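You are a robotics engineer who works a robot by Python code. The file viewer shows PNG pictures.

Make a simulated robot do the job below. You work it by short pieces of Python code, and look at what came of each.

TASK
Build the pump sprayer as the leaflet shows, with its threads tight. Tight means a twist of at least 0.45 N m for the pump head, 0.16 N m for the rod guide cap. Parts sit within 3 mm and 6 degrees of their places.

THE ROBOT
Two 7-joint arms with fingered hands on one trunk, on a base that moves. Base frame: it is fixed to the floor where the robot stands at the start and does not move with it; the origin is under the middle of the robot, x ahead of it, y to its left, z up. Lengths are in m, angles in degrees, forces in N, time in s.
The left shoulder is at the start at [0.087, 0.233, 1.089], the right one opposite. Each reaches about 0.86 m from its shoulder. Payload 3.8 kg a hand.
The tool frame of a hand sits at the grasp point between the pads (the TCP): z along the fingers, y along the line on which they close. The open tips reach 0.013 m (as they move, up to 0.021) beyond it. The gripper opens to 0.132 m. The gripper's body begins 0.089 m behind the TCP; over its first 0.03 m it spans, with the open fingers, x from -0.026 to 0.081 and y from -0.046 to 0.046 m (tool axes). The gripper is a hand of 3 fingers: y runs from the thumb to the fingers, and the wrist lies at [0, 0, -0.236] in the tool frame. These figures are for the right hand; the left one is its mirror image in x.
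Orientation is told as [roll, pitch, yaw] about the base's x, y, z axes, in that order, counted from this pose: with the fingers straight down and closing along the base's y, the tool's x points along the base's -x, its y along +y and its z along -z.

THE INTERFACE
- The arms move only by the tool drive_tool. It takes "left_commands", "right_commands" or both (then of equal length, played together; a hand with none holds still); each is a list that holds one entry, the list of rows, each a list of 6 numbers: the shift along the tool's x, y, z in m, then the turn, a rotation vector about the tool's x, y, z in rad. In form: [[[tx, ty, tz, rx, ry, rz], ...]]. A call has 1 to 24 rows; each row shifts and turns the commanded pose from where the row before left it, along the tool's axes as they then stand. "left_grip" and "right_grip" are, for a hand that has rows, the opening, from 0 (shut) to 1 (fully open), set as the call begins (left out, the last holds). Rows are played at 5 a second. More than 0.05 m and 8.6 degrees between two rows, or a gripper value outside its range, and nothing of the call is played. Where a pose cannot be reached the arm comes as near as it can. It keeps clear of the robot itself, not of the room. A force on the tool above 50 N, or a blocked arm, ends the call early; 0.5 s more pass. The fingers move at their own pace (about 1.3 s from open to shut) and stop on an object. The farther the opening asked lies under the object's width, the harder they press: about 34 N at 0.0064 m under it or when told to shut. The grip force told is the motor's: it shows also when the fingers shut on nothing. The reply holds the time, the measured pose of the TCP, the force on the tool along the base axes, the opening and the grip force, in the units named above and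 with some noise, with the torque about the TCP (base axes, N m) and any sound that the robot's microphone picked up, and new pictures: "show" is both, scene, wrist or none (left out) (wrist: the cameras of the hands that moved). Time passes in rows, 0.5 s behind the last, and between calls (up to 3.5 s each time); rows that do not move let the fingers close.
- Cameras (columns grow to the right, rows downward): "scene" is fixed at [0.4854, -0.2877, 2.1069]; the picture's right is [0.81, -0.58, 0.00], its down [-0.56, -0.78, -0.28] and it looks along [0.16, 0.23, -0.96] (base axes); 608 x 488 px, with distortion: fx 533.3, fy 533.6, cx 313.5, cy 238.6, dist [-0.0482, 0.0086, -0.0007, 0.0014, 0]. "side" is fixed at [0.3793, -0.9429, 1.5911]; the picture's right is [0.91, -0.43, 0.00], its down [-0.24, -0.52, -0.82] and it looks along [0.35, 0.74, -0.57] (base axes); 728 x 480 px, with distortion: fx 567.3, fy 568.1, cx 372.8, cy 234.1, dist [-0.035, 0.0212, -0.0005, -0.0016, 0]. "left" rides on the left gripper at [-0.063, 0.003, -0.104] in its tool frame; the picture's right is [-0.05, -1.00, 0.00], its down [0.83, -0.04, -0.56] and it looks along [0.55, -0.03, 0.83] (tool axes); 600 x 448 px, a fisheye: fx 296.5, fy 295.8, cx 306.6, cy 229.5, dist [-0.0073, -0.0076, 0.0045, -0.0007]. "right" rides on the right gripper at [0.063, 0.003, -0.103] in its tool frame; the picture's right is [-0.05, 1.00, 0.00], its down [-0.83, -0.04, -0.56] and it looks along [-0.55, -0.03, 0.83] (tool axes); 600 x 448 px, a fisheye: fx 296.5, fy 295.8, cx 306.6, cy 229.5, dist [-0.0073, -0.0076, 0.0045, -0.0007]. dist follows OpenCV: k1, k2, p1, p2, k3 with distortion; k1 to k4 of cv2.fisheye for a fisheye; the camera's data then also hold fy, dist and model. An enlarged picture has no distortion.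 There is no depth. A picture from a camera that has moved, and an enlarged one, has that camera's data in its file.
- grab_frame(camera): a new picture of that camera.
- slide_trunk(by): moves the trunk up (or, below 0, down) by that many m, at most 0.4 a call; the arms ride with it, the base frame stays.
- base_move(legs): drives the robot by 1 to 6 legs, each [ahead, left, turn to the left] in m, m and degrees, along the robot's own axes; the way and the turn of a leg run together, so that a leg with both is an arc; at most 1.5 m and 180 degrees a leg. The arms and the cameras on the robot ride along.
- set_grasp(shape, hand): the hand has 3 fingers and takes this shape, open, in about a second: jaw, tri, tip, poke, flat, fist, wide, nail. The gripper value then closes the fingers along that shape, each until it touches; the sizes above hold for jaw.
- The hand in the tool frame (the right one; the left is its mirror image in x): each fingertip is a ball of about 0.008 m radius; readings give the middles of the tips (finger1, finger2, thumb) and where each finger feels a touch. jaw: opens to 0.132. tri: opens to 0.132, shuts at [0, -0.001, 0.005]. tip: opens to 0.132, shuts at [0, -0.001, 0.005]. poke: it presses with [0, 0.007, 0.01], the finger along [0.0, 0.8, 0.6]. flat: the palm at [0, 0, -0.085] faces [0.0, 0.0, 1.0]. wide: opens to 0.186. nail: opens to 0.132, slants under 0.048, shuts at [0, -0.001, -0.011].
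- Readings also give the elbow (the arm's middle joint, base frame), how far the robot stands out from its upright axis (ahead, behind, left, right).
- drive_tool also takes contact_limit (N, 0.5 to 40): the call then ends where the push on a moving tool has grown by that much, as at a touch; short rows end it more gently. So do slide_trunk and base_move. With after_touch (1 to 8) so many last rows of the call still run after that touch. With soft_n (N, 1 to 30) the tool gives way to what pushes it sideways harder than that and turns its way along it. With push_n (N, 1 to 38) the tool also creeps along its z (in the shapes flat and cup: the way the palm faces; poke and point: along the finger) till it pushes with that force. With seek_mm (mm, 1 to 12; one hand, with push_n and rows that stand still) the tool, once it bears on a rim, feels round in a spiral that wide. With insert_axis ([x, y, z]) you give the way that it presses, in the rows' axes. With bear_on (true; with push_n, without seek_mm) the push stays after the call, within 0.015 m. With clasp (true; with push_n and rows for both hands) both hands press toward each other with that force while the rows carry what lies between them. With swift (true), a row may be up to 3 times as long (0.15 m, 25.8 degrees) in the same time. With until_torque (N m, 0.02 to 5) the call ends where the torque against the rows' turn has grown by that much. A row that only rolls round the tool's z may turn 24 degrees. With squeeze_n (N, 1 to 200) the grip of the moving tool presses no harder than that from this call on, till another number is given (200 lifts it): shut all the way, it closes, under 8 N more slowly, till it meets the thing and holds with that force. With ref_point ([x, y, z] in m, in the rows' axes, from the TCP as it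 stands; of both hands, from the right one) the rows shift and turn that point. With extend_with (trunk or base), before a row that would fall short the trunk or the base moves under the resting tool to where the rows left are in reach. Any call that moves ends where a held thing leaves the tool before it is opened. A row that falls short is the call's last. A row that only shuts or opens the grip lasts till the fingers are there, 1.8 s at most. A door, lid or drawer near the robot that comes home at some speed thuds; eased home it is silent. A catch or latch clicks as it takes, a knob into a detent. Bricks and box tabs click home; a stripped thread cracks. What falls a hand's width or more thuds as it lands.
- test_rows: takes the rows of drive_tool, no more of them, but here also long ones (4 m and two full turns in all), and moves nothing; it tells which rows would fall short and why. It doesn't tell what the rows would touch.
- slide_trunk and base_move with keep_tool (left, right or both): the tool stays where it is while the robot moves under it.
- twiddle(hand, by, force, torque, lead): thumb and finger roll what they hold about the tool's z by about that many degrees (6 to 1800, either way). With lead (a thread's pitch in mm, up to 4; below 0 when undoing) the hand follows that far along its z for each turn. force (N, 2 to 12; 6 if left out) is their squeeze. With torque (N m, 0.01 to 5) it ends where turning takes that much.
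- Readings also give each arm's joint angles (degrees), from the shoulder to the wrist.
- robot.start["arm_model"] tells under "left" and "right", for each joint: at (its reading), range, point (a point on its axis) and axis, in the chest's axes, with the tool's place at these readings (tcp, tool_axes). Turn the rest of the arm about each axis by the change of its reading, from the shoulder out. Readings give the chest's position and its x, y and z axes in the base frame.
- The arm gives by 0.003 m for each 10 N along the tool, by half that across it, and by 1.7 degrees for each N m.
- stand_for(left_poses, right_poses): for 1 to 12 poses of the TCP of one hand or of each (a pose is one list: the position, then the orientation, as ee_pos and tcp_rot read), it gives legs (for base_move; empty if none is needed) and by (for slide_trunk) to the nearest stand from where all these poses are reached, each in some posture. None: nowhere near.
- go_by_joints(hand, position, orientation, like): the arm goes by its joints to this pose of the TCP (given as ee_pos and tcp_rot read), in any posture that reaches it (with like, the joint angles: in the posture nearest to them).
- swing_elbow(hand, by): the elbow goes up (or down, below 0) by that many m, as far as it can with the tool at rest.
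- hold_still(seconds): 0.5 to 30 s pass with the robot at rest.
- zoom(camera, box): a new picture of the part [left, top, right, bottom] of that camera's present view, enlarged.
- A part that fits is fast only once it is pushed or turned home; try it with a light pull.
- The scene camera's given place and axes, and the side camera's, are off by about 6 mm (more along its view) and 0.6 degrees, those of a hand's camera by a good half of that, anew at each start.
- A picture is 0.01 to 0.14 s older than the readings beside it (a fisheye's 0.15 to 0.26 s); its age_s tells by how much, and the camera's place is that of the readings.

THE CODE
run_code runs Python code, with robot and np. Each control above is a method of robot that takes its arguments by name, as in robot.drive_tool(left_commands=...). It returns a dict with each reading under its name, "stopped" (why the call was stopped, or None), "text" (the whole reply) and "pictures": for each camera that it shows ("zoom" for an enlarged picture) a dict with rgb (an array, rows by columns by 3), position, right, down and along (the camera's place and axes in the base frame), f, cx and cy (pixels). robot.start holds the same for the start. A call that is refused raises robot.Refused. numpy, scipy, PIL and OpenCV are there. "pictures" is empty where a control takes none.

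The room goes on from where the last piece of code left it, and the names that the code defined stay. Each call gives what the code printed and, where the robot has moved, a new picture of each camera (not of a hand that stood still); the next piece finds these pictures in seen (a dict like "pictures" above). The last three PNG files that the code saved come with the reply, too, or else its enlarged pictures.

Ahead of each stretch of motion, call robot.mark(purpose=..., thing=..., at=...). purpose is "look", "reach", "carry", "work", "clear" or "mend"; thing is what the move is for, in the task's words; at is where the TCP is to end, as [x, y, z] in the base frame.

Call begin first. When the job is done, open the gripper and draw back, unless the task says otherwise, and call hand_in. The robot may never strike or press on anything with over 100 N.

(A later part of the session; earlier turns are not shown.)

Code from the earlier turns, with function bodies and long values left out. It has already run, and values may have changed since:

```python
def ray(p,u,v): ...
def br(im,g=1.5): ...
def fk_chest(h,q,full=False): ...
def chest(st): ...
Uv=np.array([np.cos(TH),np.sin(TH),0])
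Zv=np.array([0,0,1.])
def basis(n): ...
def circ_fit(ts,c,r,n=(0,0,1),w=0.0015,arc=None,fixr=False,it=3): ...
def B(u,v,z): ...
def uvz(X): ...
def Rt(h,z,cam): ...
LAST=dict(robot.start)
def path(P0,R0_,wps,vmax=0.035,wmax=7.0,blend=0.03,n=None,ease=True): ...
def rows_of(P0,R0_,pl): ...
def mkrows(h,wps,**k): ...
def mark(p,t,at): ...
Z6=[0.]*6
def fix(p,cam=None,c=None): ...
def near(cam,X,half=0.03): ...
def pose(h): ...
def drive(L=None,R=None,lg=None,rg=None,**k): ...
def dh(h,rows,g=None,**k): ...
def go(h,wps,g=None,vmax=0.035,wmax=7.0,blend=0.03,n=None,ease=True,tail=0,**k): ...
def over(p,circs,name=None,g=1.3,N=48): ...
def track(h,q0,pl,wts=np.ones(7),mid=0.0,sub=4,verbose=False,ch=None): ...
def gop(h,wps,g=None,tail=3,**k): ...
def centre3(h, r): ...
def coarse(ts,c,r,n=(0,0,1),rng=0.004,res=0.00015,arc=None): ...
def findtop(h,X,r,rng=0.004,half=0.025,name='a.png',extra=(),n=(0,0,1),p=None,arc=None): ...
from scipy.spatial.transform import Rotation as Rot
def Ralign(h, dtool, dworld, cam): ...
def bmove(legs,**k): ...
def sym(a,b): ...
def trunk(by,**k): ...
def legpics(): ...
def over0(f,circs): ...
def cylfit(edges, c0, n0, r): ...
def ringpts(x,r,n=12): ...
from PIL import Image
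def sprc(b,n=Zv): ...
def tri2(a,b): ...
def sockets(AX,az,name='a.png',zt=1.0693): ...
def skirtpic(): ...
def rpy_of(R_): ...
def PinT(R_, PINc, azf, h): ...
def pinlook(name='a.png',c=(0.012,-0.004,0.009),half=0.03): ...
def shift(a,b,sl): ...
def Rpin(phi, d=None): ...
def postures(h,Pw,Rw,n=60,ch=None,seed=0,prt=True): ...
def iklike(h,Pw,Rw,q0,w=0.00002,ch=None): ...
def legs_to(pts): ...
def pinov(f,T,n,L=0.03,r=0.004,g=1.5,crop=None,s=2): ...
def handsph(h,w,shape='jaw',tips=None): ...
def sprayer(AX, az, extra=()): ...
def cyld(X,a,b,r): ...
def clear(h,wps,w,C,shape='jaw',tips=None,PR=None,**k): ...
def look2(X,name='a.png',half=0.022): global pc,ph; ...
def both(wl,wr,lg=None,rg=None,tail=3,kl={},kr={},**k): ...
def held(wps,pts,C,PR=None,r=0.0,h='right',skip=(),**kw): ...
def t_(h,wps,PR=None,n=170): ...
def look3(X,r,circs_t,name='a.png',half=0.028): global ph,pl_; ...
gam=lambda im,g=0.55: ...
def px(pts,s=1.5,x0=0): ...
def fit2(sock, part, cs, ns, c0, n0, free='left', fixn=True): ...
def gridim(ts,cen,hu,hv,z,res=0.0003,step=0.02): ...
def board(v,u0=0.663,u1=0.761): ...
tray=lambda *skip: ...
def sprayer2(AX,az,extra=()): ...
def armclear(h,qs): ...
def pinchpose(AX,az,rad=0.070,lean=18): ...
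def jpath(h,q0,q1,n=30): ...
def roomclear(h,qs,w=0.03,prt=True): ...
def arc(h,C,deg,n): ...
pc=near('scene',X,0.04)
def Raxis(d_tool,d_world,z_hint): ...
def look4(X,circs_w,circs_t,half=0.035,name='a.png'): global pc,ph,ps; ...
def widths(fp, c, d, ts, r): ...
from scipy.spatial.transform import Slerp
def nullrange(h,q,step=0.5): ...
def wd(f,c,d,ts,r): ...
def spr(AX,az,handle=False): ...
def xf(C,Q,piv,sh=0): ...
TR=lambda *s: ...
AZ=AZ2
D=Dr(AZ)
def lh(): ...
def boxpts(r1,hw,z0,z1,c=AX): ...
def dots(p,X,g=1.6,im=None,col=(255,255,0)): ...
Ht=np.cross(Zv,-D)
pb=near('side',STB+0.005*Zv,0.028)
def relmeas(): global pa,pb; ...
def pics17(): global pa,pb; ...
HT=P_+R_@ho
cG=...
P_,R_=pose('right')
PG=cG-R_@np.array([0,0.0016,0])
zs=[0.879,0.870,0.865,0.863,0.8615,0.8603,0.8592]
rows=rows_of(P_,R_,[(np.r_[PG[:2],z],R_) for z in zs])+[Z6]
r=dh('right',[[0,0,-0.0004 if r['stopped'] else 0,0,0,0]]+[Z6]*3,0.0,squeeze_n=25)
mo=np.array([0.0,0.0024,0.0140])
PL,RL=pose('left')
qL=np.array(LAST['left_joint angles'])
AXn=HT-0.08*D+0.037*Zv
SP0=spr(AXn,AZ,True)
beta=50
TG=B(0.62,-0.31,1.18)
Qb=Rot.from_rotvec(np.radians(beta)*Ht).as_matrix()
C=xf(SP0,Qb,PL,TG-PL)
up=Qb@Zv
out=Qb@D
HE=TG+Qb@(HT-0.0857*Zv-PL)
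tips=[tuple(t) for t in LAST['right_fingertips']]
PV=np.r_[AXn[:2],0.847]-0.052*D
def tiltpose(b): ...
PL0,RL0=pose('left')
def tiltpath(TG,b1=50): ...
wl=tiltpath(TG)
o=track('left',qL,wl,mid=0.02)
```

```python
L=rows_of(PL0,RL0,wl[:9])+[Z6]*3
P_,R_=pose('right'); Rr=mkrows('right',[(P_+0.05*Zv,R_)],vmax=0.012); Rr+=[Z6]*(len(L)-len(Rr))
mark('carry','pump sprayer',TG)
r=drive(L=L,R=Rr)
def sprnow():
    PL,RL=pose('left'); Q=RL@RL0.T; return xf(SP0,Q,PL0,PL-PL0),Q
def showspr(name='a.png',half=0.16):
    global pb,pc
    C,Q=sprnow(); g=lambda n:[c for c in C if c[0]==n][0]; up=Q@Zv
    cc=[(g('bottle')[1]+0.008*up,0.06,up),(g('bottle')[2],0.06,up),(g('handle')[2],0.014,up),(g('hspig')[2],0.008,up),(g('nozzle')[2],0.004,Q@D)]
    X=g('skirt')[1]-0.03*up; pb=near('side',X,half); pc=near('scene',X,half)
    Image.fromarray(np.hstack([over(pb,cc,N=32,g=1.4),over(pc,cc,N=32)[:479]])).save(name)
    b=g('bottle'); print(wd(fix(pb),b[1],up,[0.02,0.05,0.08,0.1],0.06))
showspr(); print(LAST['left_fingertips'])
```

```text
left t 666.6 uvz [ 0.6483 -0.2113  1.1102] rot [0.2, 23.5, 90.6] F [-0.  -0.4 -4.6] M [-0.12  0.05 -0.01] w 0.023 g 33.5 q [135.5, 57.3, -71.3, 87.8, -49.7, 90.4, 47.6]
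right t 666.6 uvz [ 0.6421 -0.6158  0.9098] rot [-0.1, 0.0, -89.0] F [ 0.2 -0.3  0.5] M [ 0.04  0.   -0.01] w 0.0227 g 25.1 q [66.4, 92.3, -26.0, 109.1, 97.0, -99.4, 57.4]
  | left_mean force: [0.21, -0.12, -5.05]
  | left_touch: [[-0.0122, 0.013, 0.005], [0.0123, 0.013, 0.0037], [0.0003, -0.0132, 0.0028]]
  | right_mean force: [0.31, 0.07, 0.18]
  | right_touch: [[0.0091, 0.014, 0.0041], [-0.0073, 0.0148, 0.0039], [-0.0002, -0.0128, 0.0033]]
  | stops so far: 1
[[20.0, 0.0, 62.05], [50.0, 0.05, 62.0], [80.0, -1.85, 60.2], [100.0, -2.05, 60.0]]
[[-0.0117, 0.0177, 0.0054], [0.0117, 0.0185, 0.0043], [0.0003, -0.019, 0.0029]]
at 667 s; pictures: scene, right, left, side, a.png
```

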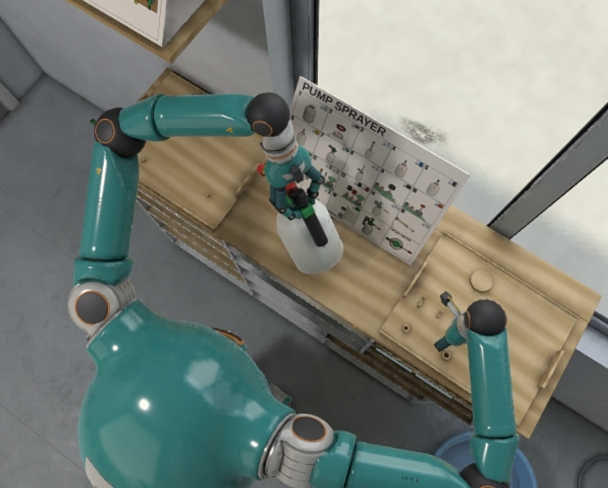

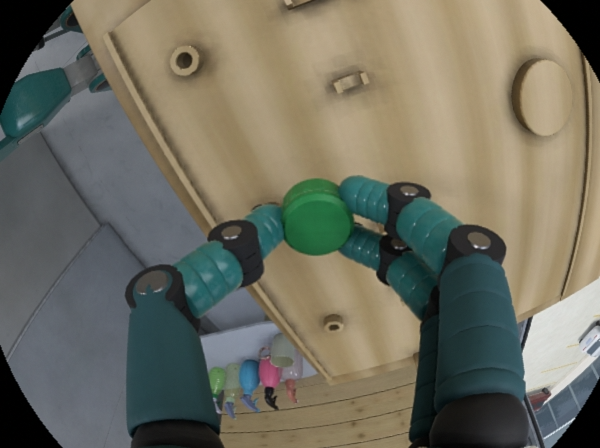

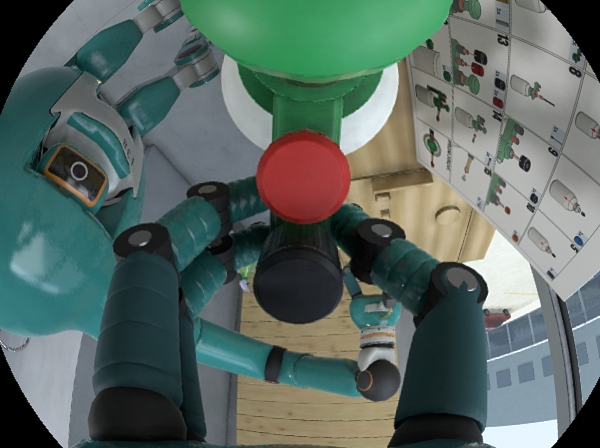

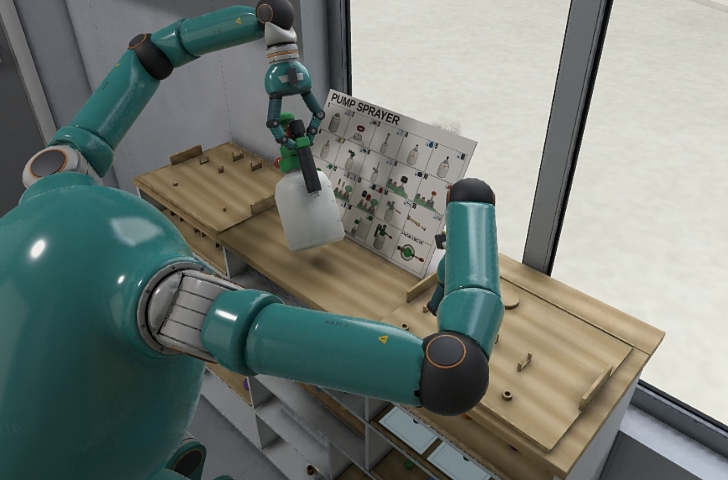

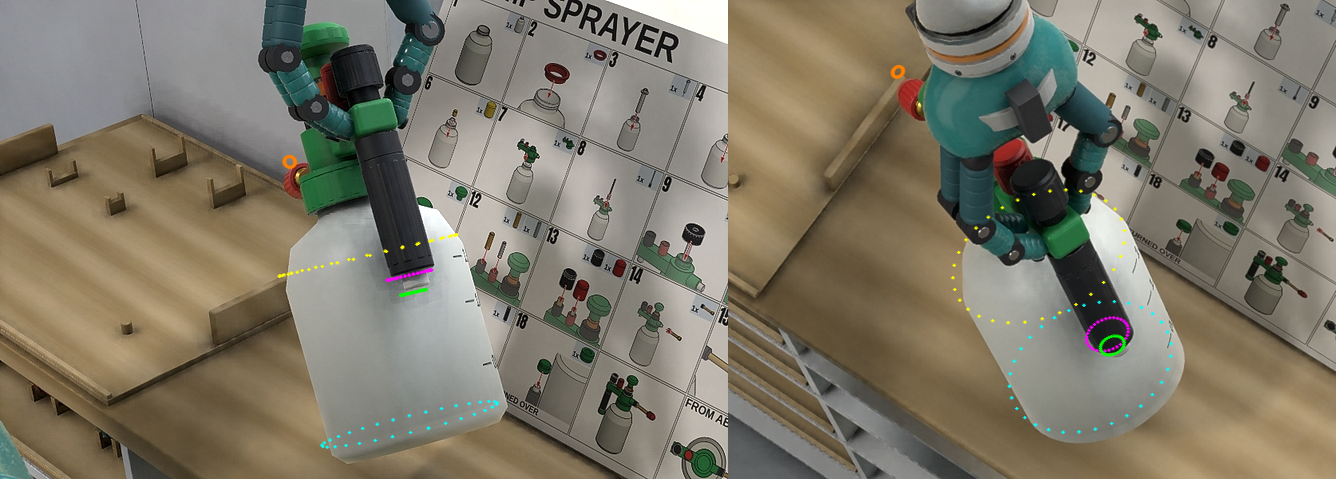

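```python
PL,RL=pose('left')
w=path(PL,RL,wl[9:],vmax=0.02,wmax=4,blend=0.0)
r=dh('left',rows_of(PL,RL,w)+[Z6]*3)
showspr(); print(LAST['left_fingertips'])
```

```text
left t 669.1 uvz [ 0.62   -0.3097  1.1799] rot [-0.2, 42.5, 90.4] F [-0.5  0.6 -5.2] M [0.05 0.02 0.01] w 0.023 g 34.0 q [135.6, 49.9, -65.0, 82.1, -41.1, 79.3, 51.5]
  | left_mean force: [0.3, -0.21, -5.03]
  | left_touch: [[-0.0123, 0.014, 0.0048], [0.0121, 0.0125, 0.0038], [0.0003, -0.0129, 0.0034]]
  | right_mean force: [0.26, -0.29, -0.08]
  | right_touch: [[0.0081, 0.0138, 0.0034], [-0.0077, 0.0138, 0.004], [0.0, -0.013, 0.0026]]
  | stops so far: 1
[[20.0, -0.07, 61.93], [50.0, -1.8, 60.25], [80.0, -2.03, 60.02], [100.0, -1.88, 60.18]]
[[-0.0117, 0.0177, 0.0054], [0.0117, 0.0185, 0.0043], [0.0003, -0.019, 0.0029]]
at 669 s; pictures: scene, left, side, a.png
```

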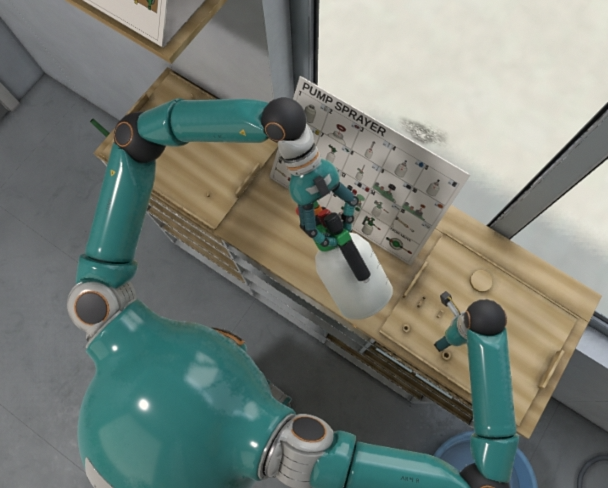

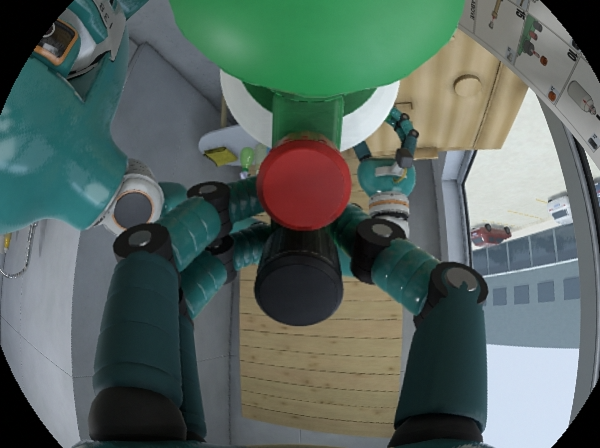

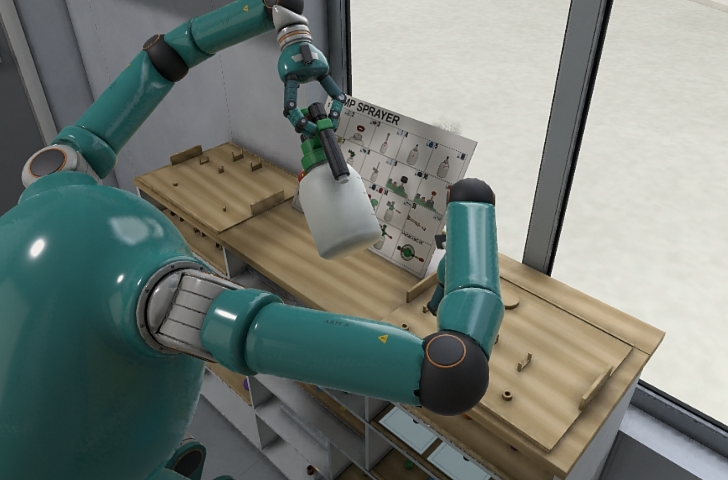

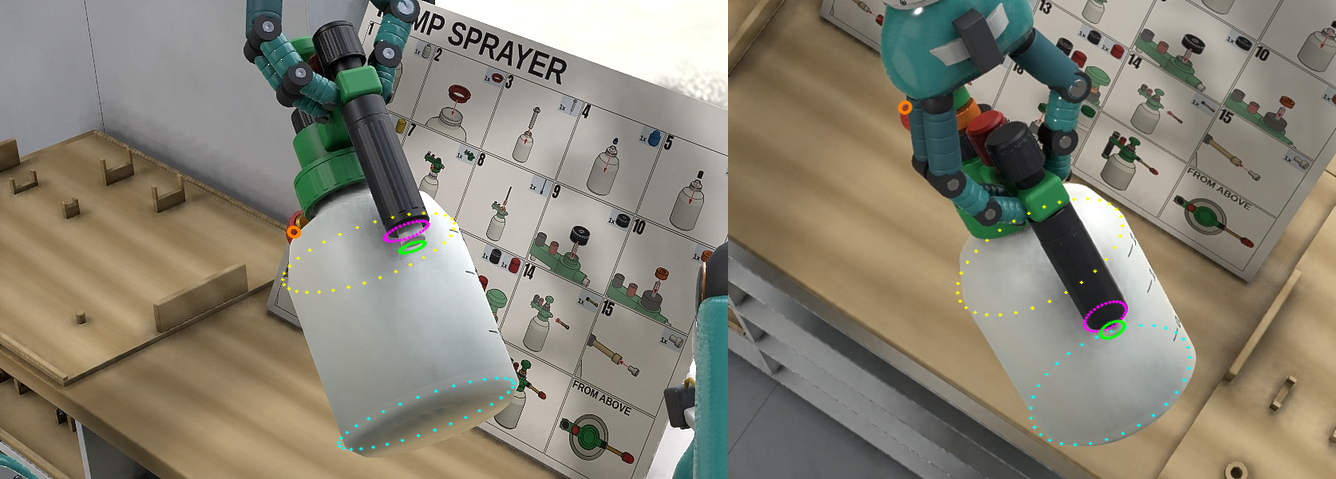

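```python
C,Q=sprnow(); up=Q@Zv; out=Q@D; HE=[c for c in C if c[0]=='handle'][0][2].copy()
def axisfit(pics,c,d,ts,r,it=2,prt=True):
    for k in range(it):
        e1,e2,_=basis(d); A=[];b=[]
        for p in pics:
            f=fix(p)
            for t in ts:
                try: o,m=widths(f,c,d,[t],r)
                except Exception: continue
                if abs(o[0][2]-r*1e3)>0.45: continue
                A.append([m@e1,m@e2,m@e1*t,m@e2*t]); b.append(o[0][1]*1e-3)
        A=np.array(A); b=np.array(b); x=np.linalg.lstsq(A,b,rcond=None)[0]
        c=c+x[0]*e1+x[1]*e2; d=d+x[2]*e1+x[3]*e2; d/=np.linalg.norm(d)
        if prt: print(len(b),uvz(c).round(4),uvz(d).round(4),'rms %.2f'%(np.std(A@x-b)*1e3))
    return c,d
pb=near('side',HE+0.025*up,0.055); pc=near('scene',HE+0.025*up,0.055)
Q1=Rot.from_rotvec(np.radians(1.5)*Ht).as_matrix(); PL,RL=pose('left'); HE1=PL+Q1@(HE-PL); up1=Q1@up
for p in (pb,pc): print(wd(fix(p),HE1,up1,[0.012,0.025,0.04,0.055,0.065],0.0143))
cc=[(HE1,0.014,up1),(HE1-0.0105*up1,0.008,up1)]
Image.fromarray(np.hstack([over(pb,cc,N=24,g=1.6),over(pc,cc,N=24,g=1.4)[:479]])).save('a.png')
```

```text
[[12.0, -1.03, 14.03], [25.0, -0.93, 14.03], [40.0, -0.8, 14.05], [55.0, -0.68, 14.03], [65.0, -1.33, 14.78]]
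[[12.0, -0.9, 14.2], [25.0, -0.83, 14.18], [40.0, -0.6, 14.25], [55.0, -0.45, 14.3], [65.0, -0.38, 14.28]]
at 669 s; pictures: a.png
```

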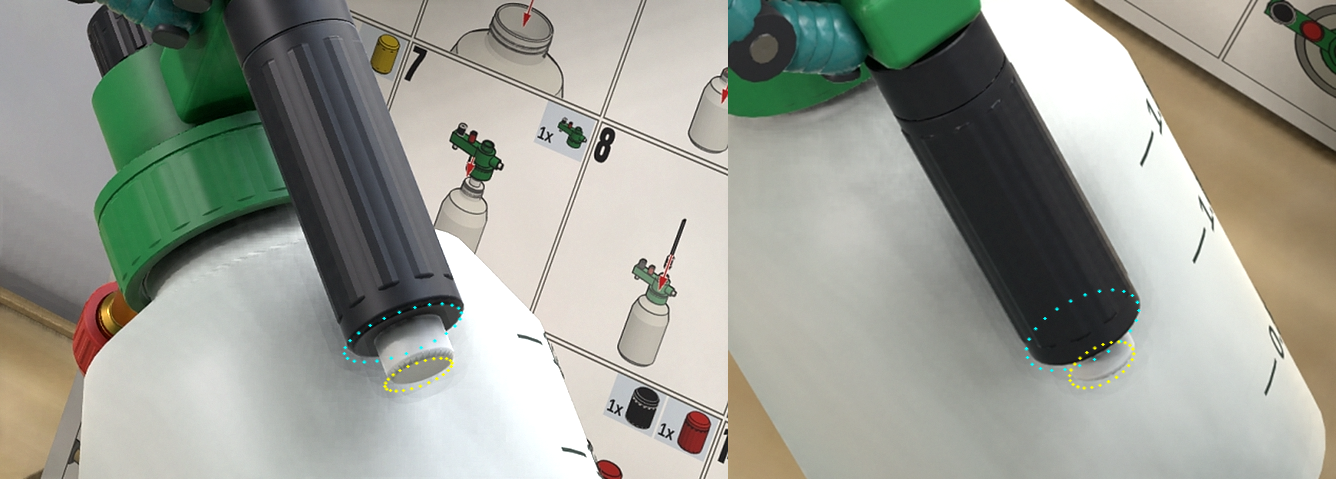

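```python
fs=fix(pb); fc=fix(pc); E,e=tri2((419.5,368.5),(373.5,357.5)); print(uvz(E),e,uvz(HE1-0.0105*up1))
lat=np.cross(up1,out); 
cA,dA=axisfit([pb,pc],HE1,up1,[0.012,0.02,0.03,0.04,0.05,0.056],0.0142,it=1)
HT1=PL+Q1@([c for c in C if c[0]=='handle'][0][1]-PL); upm=(HT1-E)/np.linalg.norm(HT1-E); print('top-end dir',uvz(upm),np.linalg.norm(HT1-E),np.degrees(np.arccos(upm[2])))
```

```text
[ 0.5887 -0.3974  1.116 ] [0.0, 0.0] [ 0.5874 -0.3982  1.1153]
12 [ 0.5909 -0.3912  1.1225] [0.2485 0.7302 0.6365] rms 0.02
top-end dir [0.2584 0.7382 0.6231] 0.09520267440572548 51.45551381597322
at 669 s; pictures: none, as the robot has not moved
```

```python
up=B(0.2495,0.741,0.6235); up/=np.linalg.norm(up); out=Q1@out; out=out-up*(out@up); out/=np.linalg.norm(out); lat=np.cross(up,out)
C=xf(C,Q1,PL); sh=E-[c for c in C if c[0]=='hspig'][0][2]; print(sh); C=xf(C,np.eye(3),PL,sh)
Rr=Rot.from_rotvec(np.radians(-12)*up).as_matrix()@Rt('right',up-np.tan(np.radians(2.0))*out,out)
Pe=E-Rr@mo   # mouth at the spigot's end
clear('right',[(Pe+0.0105*up,Rr)],0.0227,C,tips=tips,PR=(Pe-0.01*up,Rr),top=4)
P_,R_=pose('right'); qR=np.array(LAST['right_joint angles']); sl=Slerp([0,1],Rot.from_matrix([R_,Rr])); print(np.degrees(Rot.from_matrix(Rr@R_.T).magnitude()))
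Pp=Pe-0.012*up+0.018*out; Pq=Pe-0.03*up+0.06*out; print(uvz(Pp),uvz(Pq))
cands=[]
for a in (((0.66,-0.54,1.0),0.3,(0.63,-0.50,1.10),0.65),((0.69,-0.53,1.0),0.25,(0.66,-0.49,1.10),0.6),((0.71,-0.52,1.0),0.25,(0.68,-0.47,1.10),0.6),((0.66,-0.56,0.98),0.4,(0.64,-0.52,1.07),0.75),((0.70,-0.54,0.97),0.4,(0.67,-0.5,1.06),0.75)):
    w=[(B(*a[0]),sl(a[1]).as_matrix()),(B(*a[2]),sl(a[3]).as_matrix()),(Pq,sl(0.95).as_matrix()),(Pp,Rr)]
    pl=path(P_,R_,w,vmax=0.04,wmax=7.8,blend=0.03); o=track('right',qR,pl,mid=0.02); m=roomclear('right',[x[0] for x in o],prt=False)
    print(a,len(pl),robot.test_rows(right_commands=[rows_of(P_,R_,pl)])['text'].split('\n')[0][:90],[x[0][:3].round(0).tolist() for x in o[3::4]],o[-1][0].round(0),(m*1e3).round(0))
    clear('right',w,0.0227,C+lh()+TR('handle','gcap'),tips=tips,blend=0.03,vmax=0.04,wmax=7.8,n=80); cands.append(w)
```

```text
[0.0009 0.0015 0.001 ]
  clear (6 steps): bottle/palm -0.3@5, handle/f1tip 2.7@5, hspig/f2tip 4.1@5, shoulder/f2tip 25.9@5
127.01201441685494
[ 0.576  -0.4264  1.1138] [ 0.5626 -0.4644  1.1354]
((0.66, -0.54, 1.0), 0.3, (0.63, -0.5, 1.1), 0.65) 18 every row is in reach [[51.0, 107.0, -14.0], [94.0, 121.0, -68.0], [163.0, 139.0, -127.0], [159.0, 142.0, -120.0]] [ 150.  135. -113.  140.  109.    7.   78.] [ 494. 9000.  189.]
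  clear (80 steps): hspig/f2tip 16.8@79, bottle/f2tip 23.1@79, handle/f2nail 23.7@79, post/f2nail 43.3@0
((0.69, -0.53, 1.0), 0.25, (0.66, -0.49, 1.1), 0.6) 18 every row is in reach [[65.0, 93.0, -17.0], [33.0, 89.0, 19.0], [27.0, 64.0, 34.0], [26.0, 33.0, 37.0]] [ 28.  20.  28. 133. 130. -53.  26.] [ 508. 9000.  145.]
  clear (80 steps): hspig/f2tip 16.8@79, bottle/f2tip 23.1@79, handle/f2nail 23.7@79, post/f1nail 44.2@0
((0.71, -0.52, 1.0), 0.25, (0.68, -0.47, 1.1), 0.6) 18 every row is in reach [[70.0, 88.0, -20.0], [44.0, 88.0, 8.0], [31.0, 64.0, 29.0], [27.0, 33.0, 37.0]] [ 28.  20.  29. 133. 130. -53.  26.] [ 508. 9000.   98.]
  clear (80 steps): hspig/f2tip 16.8@79, bottle/f2tip 23.1@79, handle/f2nail 23.7@79, post/f1nail 43.9@0
((0.66, -0.56, 0.98), 0.4, (0.64, -0.52, 1.07), 0.75) 18 every row is in reach [[46.0, 113.0, -20.0], [110.0, 118.0, -92.0], [163.0, 141.0, -135.0], [159.0, 137.0, -121.0]] [ 151.  137. -117.  144.   48.   -8.  142.] [ 501. 9000.  200.]
  clear (80 steps): hspig/f2tip 16.8@79, bottle/f2tip 23.1@79, handle/f2nail 23.7@79, post/f2nail 41.2@0
((0.7, -0.54, 0.97), 0.4, (0.67, -0.5, 1.06), 0.75) 18 every row is in reach [[50.0, 101.0, -15.0], [26.0, 92.0, 9.0], [24.0, 66.0, 23.0], [21.0, 40.0, 33.0]] [ 25.  27.  25. 132. 138. -47.  18.] [ 508. 9000.  136.]
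  clear (80 steps): hspig/f2tip 16.8@79, bottle/f2tip 23.1@79, handle/f2nail 23.7@79, post/f2nail 41.2@0
at 669 s; pictures: scene, side
```

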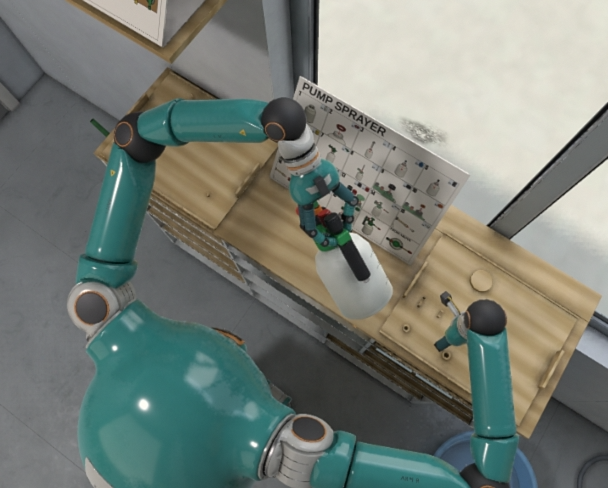

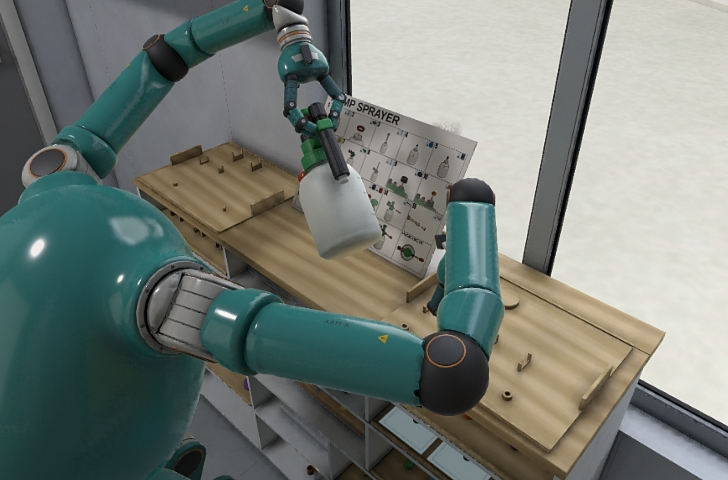

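```python
def armclear(h,qs,C):
    c,Rc=chest(LAST); m=[9,9]
    for q in qs:
        W_=c+fk_chest(h,q,True)[2]@Rc.T
        X=np.vstack([W_[1]+np.outer(np.linspace(0,1,9),W_[3]-W_[1]),W_[3]+np.outer(np.linspace(0,1,13),W_[5]-W_[3])])
        m[0]=min(m[0],(np.hypot(np.maximum(0.53-X@Uv,0),np.maximum(X[:,2]-0.852,0))-0.055).min())
        m[1]=min(m[1],min(cyld(X,k[1],k[2],k[3]).min() for k in C)-0.055)
    print('  arm: bench %.0f things %.0f'%(m[0]*1e3,m[1]*1e3)); return min(m)
w=[(B(0.705,-0.525,1.0),sl(0.25).as_matrix()),(B(0.675,-0.48,1.10),sl(0.6).as_matrix()),(Pq,sl(0.95).as_matrix()),(Pp,Rr)]
pl=path(P_,R_,w,vmax=0.04,wmax=7.5,blend=0.03); o=track('right',qR,pl+[(Pe+0.012*up,Rr)],mid=0.02); print(o[-1][0].round(0),o[-1][2].round(2))
m=armclear('right',[x[0] for x in o],C+lh()); c1=clear('right',w,0.0227,C+lh()+TR('handle','gcap'),tips=tips,blend=0.03,vmax=0.04,wmax=7.5,n=80,top=6)
held(w,[mo,mo-[0,0,0.015]],C,r=0.015,vmax=0.04,wmax=7.5)
if m>0.02 and c1>0.012:
    mark('carry','end cap',Pe+0.0105*up)
    r=gop('right',w,vmax=0.04,wmax=7.5,blend=0.03)
    zt=np.array([0,0,1.])
    look4(E-0.008*up,[(E,0.008,up),(E+0.0105*up,0.014,up)],[(mo,0.015,zt),(mo-0.0156*zt,0.013,zt)],half=0.04)
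```

```text
[ 30.  18.  24. 133. 125. -51.  26.] [ 0.31 -0.57  0.76]
  arm: bench 36 things 92
  clear (80 steps): hspig/f2tip 16.8@79, bottle/f2tip 23.1@79, handle/f2nail 23.7@79, post/f1nail 44.0@0, holder/thnail 51.6@0, shoulder/f2nail 54.3@79
  held: hspig 0.2, handle 8.3, bottle 22.3, shoulder 44.7
right t 674.1 uvz [ 0.5768 -0.4259  1.1132] rot [163.9, 51.9, 71.3] F [-0.1 -0.8  0.5] M [0.03 0.01 0.02] w 0.0227 g 25.1 q [26.0, 24.7, 25.9, 132.6, 134.4, -48.7, 21.7]
  | left_mean force: [-0.07, -0.04, -4.76]
  | left_touch: [[-0.0119, 0.0138, 0.0053], [0.0116, 0.013, 0.0044], [-0.0002, -0.0132, 0.0027]]
  | right_mean force: [0.19, 0.17, -0.19]
  | right_touch: [[0.0088, 0.0143, 0.0053], [-0.0084, 0.0123, 0.0045], [0.0, -0.0126, 0.0034]]
  | stops so far: 1
at 674 s; pictures: scene, right, side, a.png
```

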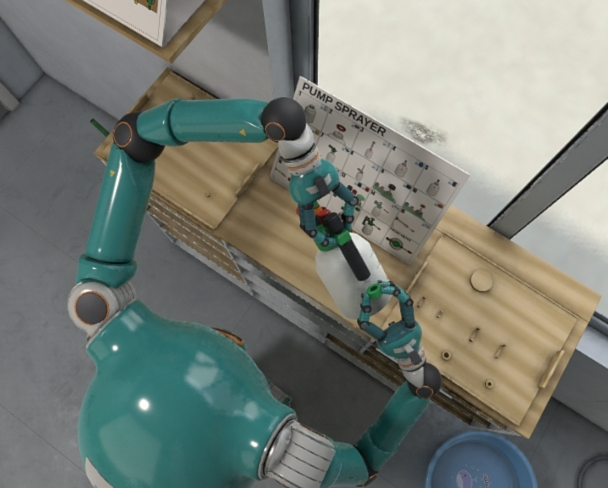

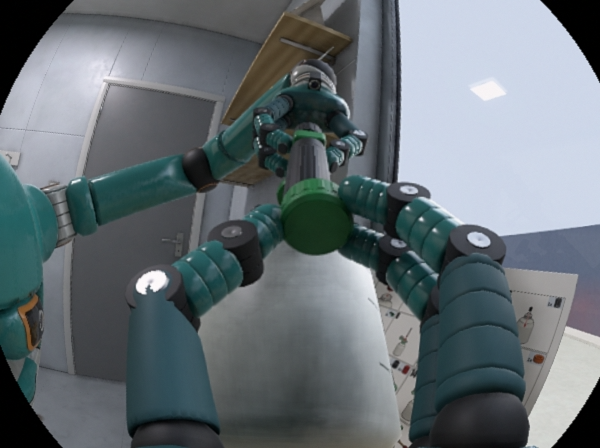

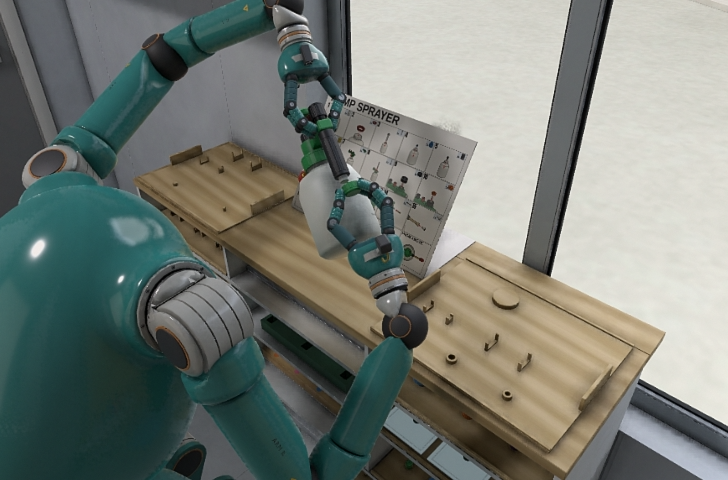

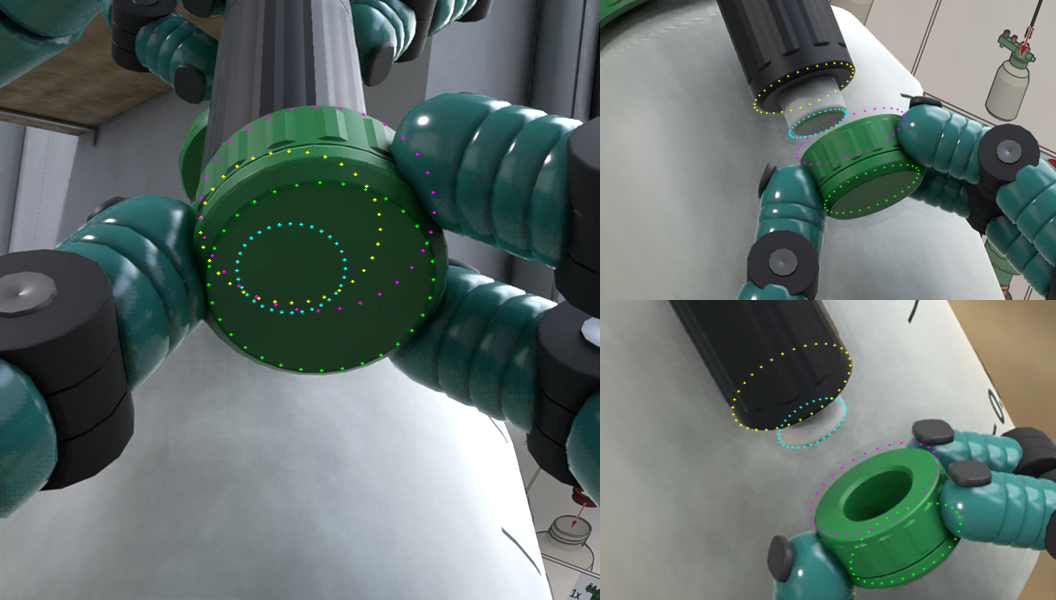

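```python
P_,R_=pose('right'); zc=R_[:,2]; M=P_+R_@mo
ps=near('side',E-0.008*up,0.028); pc=near('scene',E-0.008*up+0.008*out,0.028)
Image.fromarray(np.hstack([br(ps['rgb'],1.5),br(pc['rgb'],1.2)[:479]])).save('a.png')
```

```text
at 674 s; pictures: a.png
```

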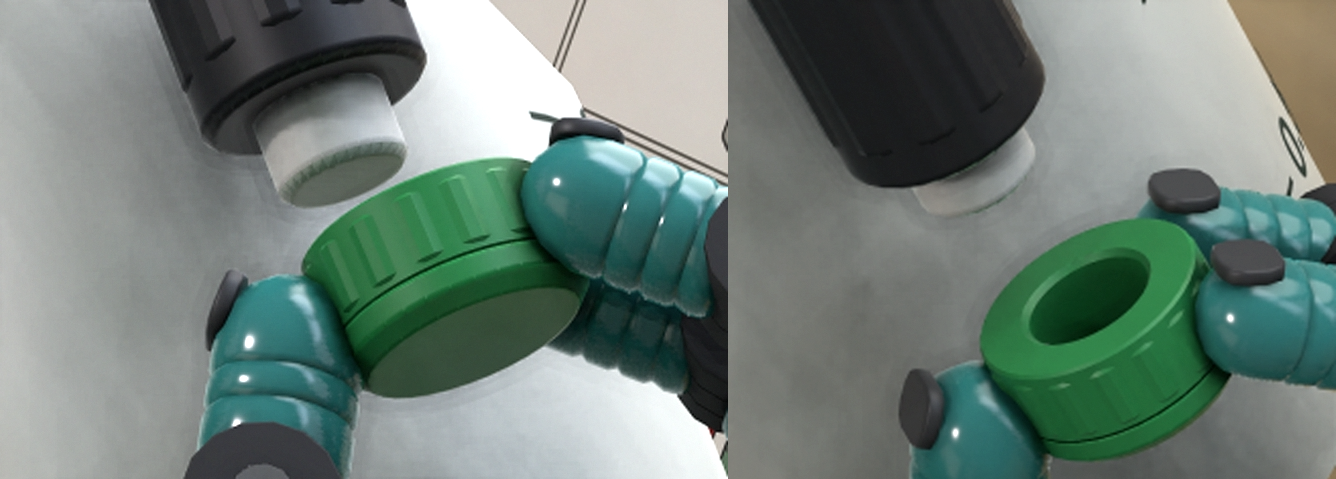

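```python
def solve2(obs,n):
    # obs: (camera place, point on the ray, axial offset from the reference point)
    A=[];b=[]
    for o,X,dz in obs:
        d=(X-o)/np.linalg.norm(X-o); Pj=np.eye(3)-np.outer(d,d); A.append(Pj); b.append(Pj@(o-dz*n))
    A=np.vstack(A); b=np.concatenate(b); x=np.linalg.lstsq(A,b,rcond=None)[0]; return x,np.linalg.norm(A@x-b)*1e3
fs=fix(ps); fc=fix(pc); oS,oC=fs['position'],fc['position']
Xs=oS+ray(fs,472,342); Xc=oC+ray(fc,361.5,299.5)
M0,e=solve2([(oS,Xs,-0.015),(oC,Xc,0)],zc); print(uvz(M0),e)
c1,r1,i1=circ_fit([ps],M0-0.015*zc,0.0128,zc,w=0.0008,it=2); c2,r2,i2=circ_fit([pc],M0-0.001*zc,0.0082,zc,w=0.0007,it=2); print(r1,i1,r2,i2)
M1,e=solve2([(oS,c1,-0.015),(oC,c2,-0.001)],zc); print(uvz(M1),e,'tool',R_.T@(M1-P_))
E1,e=solve2([(oS,oS+ray(fs,344,178),0),(oC,oC+ray(fc,247,181),0)],up); print(uvz(E1),e,uvz(E))
c3,r3,i3=circ_fit([ps],E1+0.0102*up,0.0127,up,w=0.0006,it=2); print(r3,i3,(c3-E1)@np.c_[out,lat,up]*1e3)
cc=[(E1,0.007,up),(E1+0.001*up,0.008,up),(E1+0.011*up,0.014,up),(M1,0.0143,zc),(M1-0.015*zc,0.0128,zc),(M1-0.001*zc,0.0082,zc)]
Image.fromarray(np.hstack([over(ps,cc,N=32,g=1.5),over(pc,cc,N=32,g=1.2)[:479]])).save('a.png')
print('offset out,lat,up',((M1-E1)@np.c_[out,lat,up]*1e3).round(2))
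```

```text
[ 0.5824 -0.4181  1.1203] 0.20021983687715786
0.013196208311040541 0.5416666666666666 0.008100820322979783 0.3055555555555556
[ 0.5826 -0.4181  1.1202] 0.13202850983879877 tool [-0.0006  0.0029  0.0117]
[ 0.5882 -0.3981  1.1164] 0.5215861164871447 [ 0.5887 -0.3974  1.116 ]
0.012552026511332649 0.513888888888889 [-0.5848 -0.0129 10.2   ]
offset out,lat,up [ 15.77   1.37 -13.8 ]
at 674 s; pictures: a.png
```

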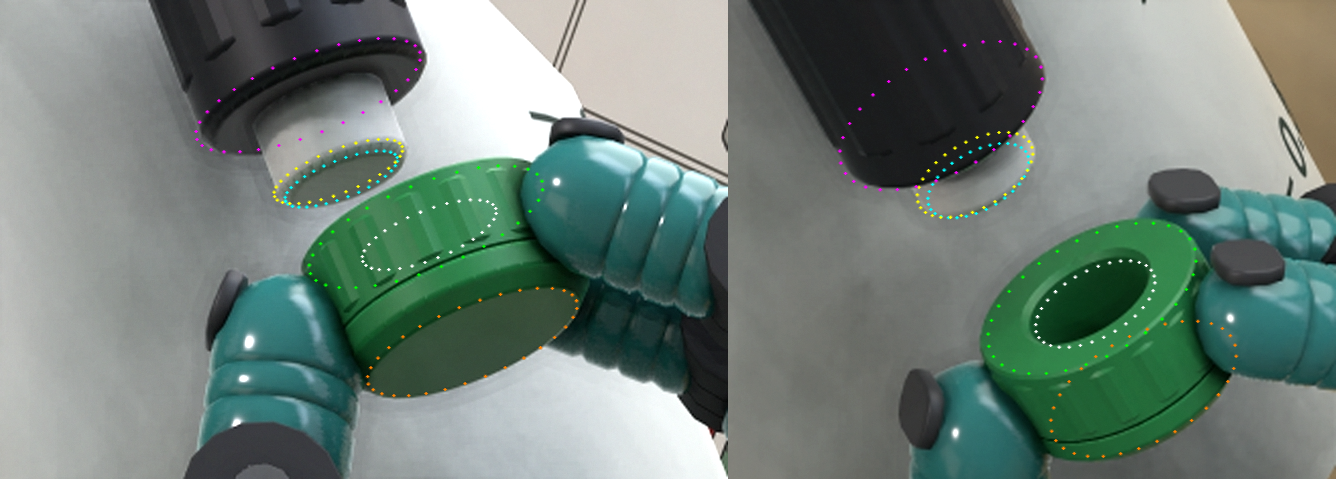

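```python
E2=0.5*(E+E1); mo2=R_.T@(M1-P_)
P1=P_+(E2-0.004*up-M1)
r=go('right',[(P1-0.005*up+0.003*out,R_),(P1,R_)],vmax=0.008,blend=0.003,tail=3)
def capmeas(show=True):
    global ps,pc
    P_,R_=pose('right'); zc=R_[:,2]; M0=P_+R_@mo2
    ps=near('side',E2-0.004*up,0.026); pc=near('scene',E2-0.004*up,0.026); oS,oC=fix(ps)['position'],fix(pc)['position']
    c1=coarse([ps],M0-0.015*zc,0.0131,zc,0.002); c1,r1,i1=circ_fit([ps],c1,0.0131,zc,w=0.0006,it=2)
    c2=coarse([pc],M0,0.0143,zc,0.002); c2,r2,i2=circ_fit([pc],c2,0.0143,zc,w=0.0006,it=2)
    M1,e=solve2([(oS,c1,-0.015),(oC,c2,0)],zc); print('fit',round(r1*1e3,2),round(i1,2),round(r2*1e3,2),round(i2,2),'e %.2f'%e,'vs model',((M1-M0)@np.c_[out,lat,up]*1e3).round(2))
    print('mouth minus spigot end: out,lat,up',((M1-E2)@np.c_[out,lat,up]*1e3).round(2))
    cc=[(E2+0.001*up,0.008,up),(E2+0.011*up,0.014,up),(M1,0.0143,zc),(M1-0.015*zc,0.0131,zc)]
    Image.fromarray(np.hstack([over(ps,cc,N=24,g=1.5),over(pc,cc,N=24,g=1.2)[:479]])).save('a.png'); return M1
M1=capmeas()
```

```text
right t 675.8 uvz [ 0.5819 -0.4081  1.1067] rot [163.9, 51.9, 71.3] F [-0.2  0.3  0.1] M [ 0.01 -0.    0.03] w 0.0227 g 24.5 q [26.5, 23.3, 22.4, 132.8, 131.8, -47.5, 20.5]
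  | left_mean force: [0.06, -0.12, -4.76]
  | left_touch: [[-0.0114, 0.0131, 0.0053], [0.0111, 0.0131, 0.0044], [-0.0005, -0.0123, 0.0036]]
  | right_mean force: [-0.03, 0.3, -0.02]
  | right_touch: [[0.0097, 0.0142, 0.0045], [-0.0089, 0.0129, 0.0037], [0.0001, -0.0125, 0.0031]]
  | stops so far: 1
fit 13.11 0.54 14.28 0.64 e 0.66 vs model [ 0.16 -1.15 -0.16]
mouth minus spigot end: out,lat,up [-0.3  -0.93 -3.79]
at 676 s; pictures: scene, right, side, a.png
```

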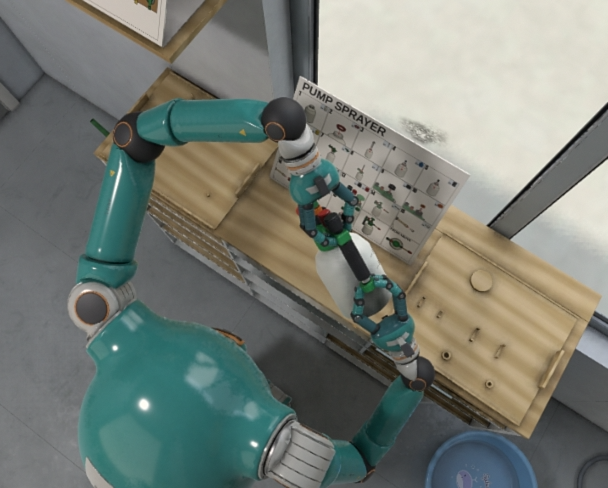

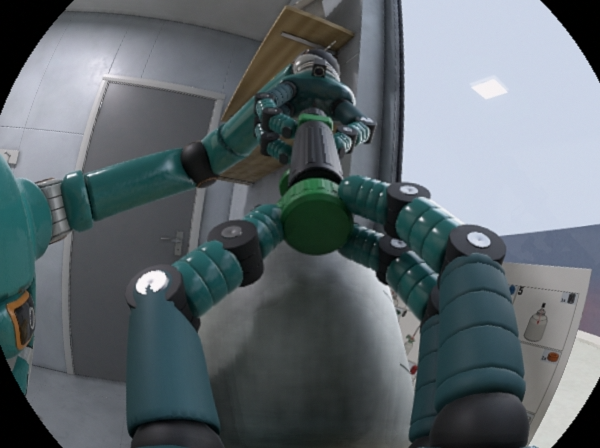

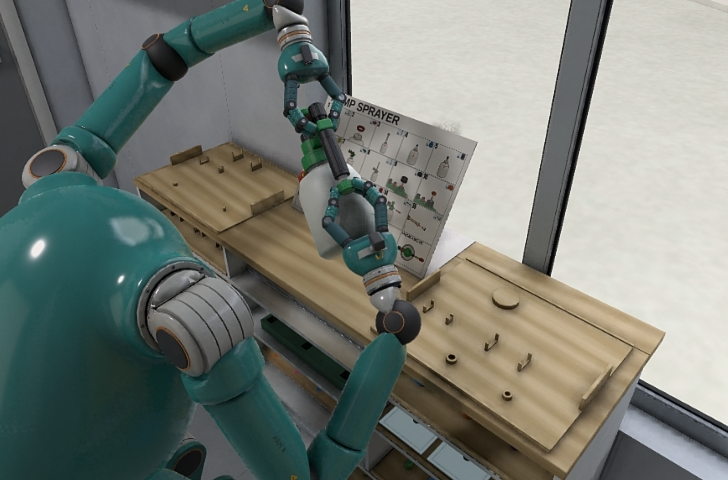

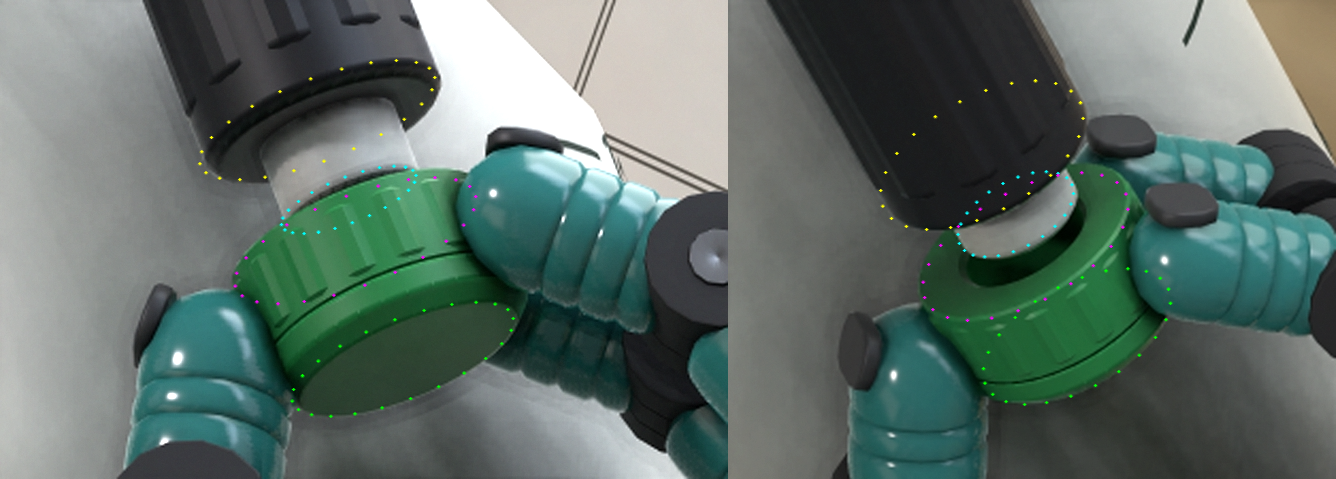

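```python
P_,R_=pose('right'); P1=P_+0.0003*out+0.0007*lat; PLb=pose('left')[0]
mark('work','end cap',P1+0.014*up)
ks=[0.001,0.003,0.005,0.0065,0.008,0.0095,0.011,0.0122,0.0134,0.0146,0.0158,0.017,0.0182,0.0194]
rows=rows_of(P_,R_,[(P1+k*up,R_) for k in ks])+[Z6]*2
r=dh('right',rows,contact_limit=6.0)
print((pose('right')[0]-P1)@np.c_[out,lat,up]*1e3,(pose('left')[0]-PLb)@np.c_[out,lat,up]*1e3,np.array(LAST['right_ft_force'])@np.c_[out,lat,up])
def pics18():
    global ps,pc
    ps=near('side',E2+0.004*up,0.026); pc=near('scene',E2+0.004*up,0.026)
    Image.fromarray(np.hstack([br(ps['rgb'],1.5),br(pc['rgb'],1.3)[:479]])).save('a.png')
pics18()
```

```text
STOPPED: stopped in row 13 (right hand): the force on the tool changed by as much as was asked; the commanded pose now lies on the row's line, as far along as the tool got
right t 679.0 uvz [ 0.5863 -0.3985  1.1162] rot [164.0, 51.9, 71.3] F [-0.2 -1.2 -1.2] M [ 0.03  0.01 -0.04] w 0.0228 g 24.8 q [28.2, 24.3, 20.8, 133.6, 129.9, -44.7, 22.2]
  | left_touch: [[-0.011, 0.0127, 0.0048], [0.0114, 0.012, 0.0037], [0.0, -0.0141, 0.0033]]
  | right_touch: [[0.0088, 0.014, 0.0035], [-0.0093, 0.0136, 0.0043], [-0.0004, -0.013, 0.0018]]
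  | stops so far: 1
  | stopped in row 13 (right hand): the force on the tool changed by as much as was asked; the commanded pose now lies on the row's line, as far along as the tool got
[ 0.5817  0.3797 14.1484] [0.0164 0.0239 0.671 ] [-0.1877  0.147  -1.6921]
at 679 s; pictures: scene, right, side, a.png
```

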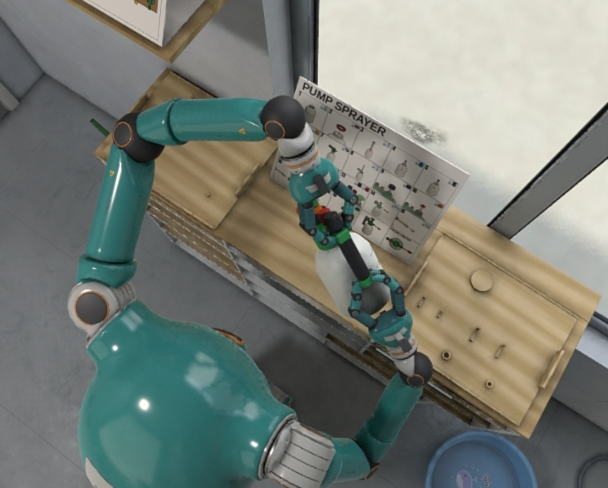

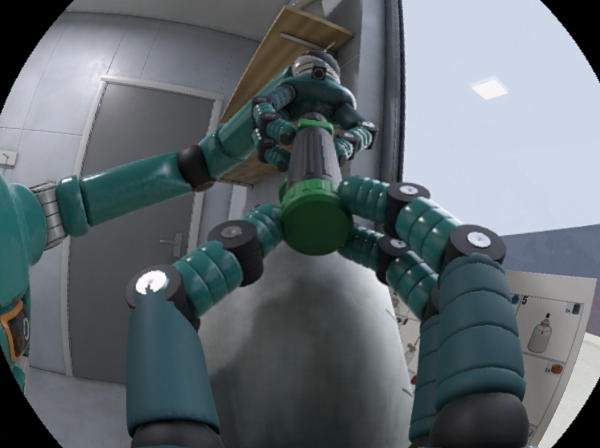

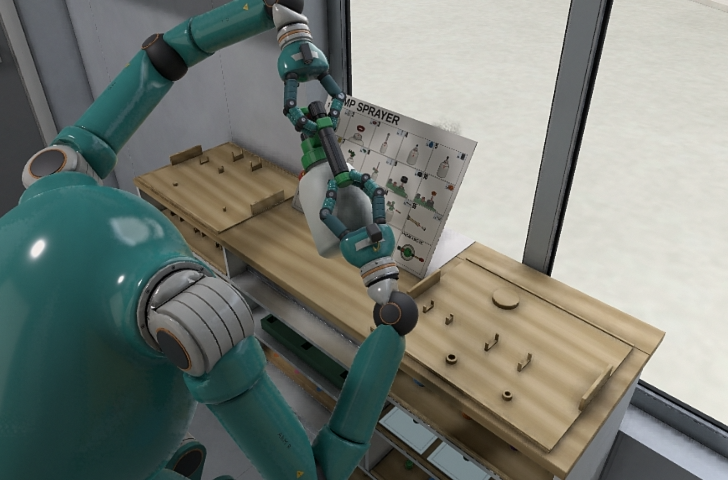

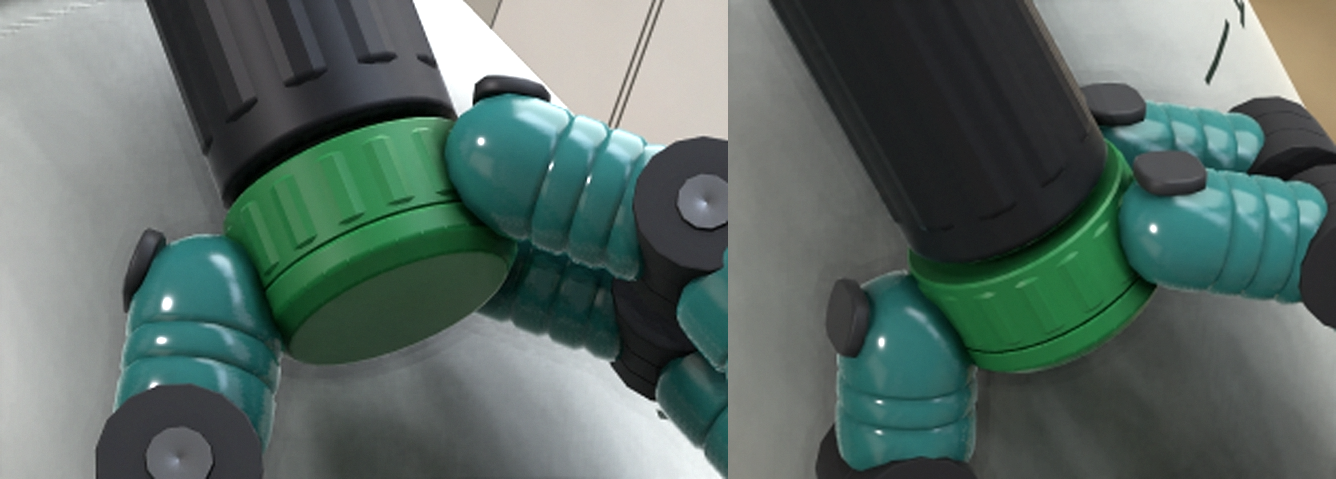

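```python
P_,R_=pose('right'); PL,RL=pose('left'); n=12
rr=rows_of(P_,R_,[(P_+(k+1)*0.0008*up,R_) for k in range(n)])+[Z6]*2
ll=rows_of(PL,RL,[(PL-(k+1)*0.0004*up,RL) for k in range(n)])+[Z6]*2
r=drive(L=ll,R=rr,contact_limit=13.0)
print((pose('right')[0]-P_)@np.c_[out,lat,up]*1e3,(pose('left')[0]-PL)@np.c_[out,lat,up]*1e3,np.array(LAST['right_ft_force'])@np.c_[out,lat,up])
pics18()
```

```text
STOPPED: stopped in row 13 (left hand): the force on the tool changed by as much as was asked; the commanded pose now lies on the row's line, as far along as the tool got
left t 682.0 uvz [ 0.6223 -0.3072  1.182 ] rot [-0.3, 42.5, 90.5] F [ 1.   2.3 -4. ] M [-0.02  0.02  0.01] w 0.023 g 33.7 q [136.4, 50.3, -65.7, 81.4, -40.4, 79.6, 51.0]
right t 682.0 uvz [ 0.589  -0.3943  1.1179] rot [164.4, 51.8, 71.3] F [-1.  -2.4 -1.4] M [ 0.03  0.02 -0.06] w 0.0234 g 24.9 q [28.6, 24.3, 20.1, 133.7, 129.1, -43.7, 22.5]
  | left_touch: [[-0.011, 0.0129, 0.0047], [0.0122, 0.0134, 0.0039], [-0.0007, -0.0126, 0.0031]]
  | right_touch: [[0.0084, 0.0141, 0.0045], [-0.009, 0.013, 0.004], [0.0004, -0.0132, 0.002]]
  | heard: snap
  | stops so far: 1
  | stopped in row 13 (left hand): the force on the tool changed by as much as was asked; the commanded pose now lies on the row's line, as far along as the tool got
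[-1.7842  1.2124  4.8853] [-0.0492  1.5658  2.845 ] [ 0.5254 -0.2007 -2.9006]
at 682 s; pictures: scene, right, side, a.png
```

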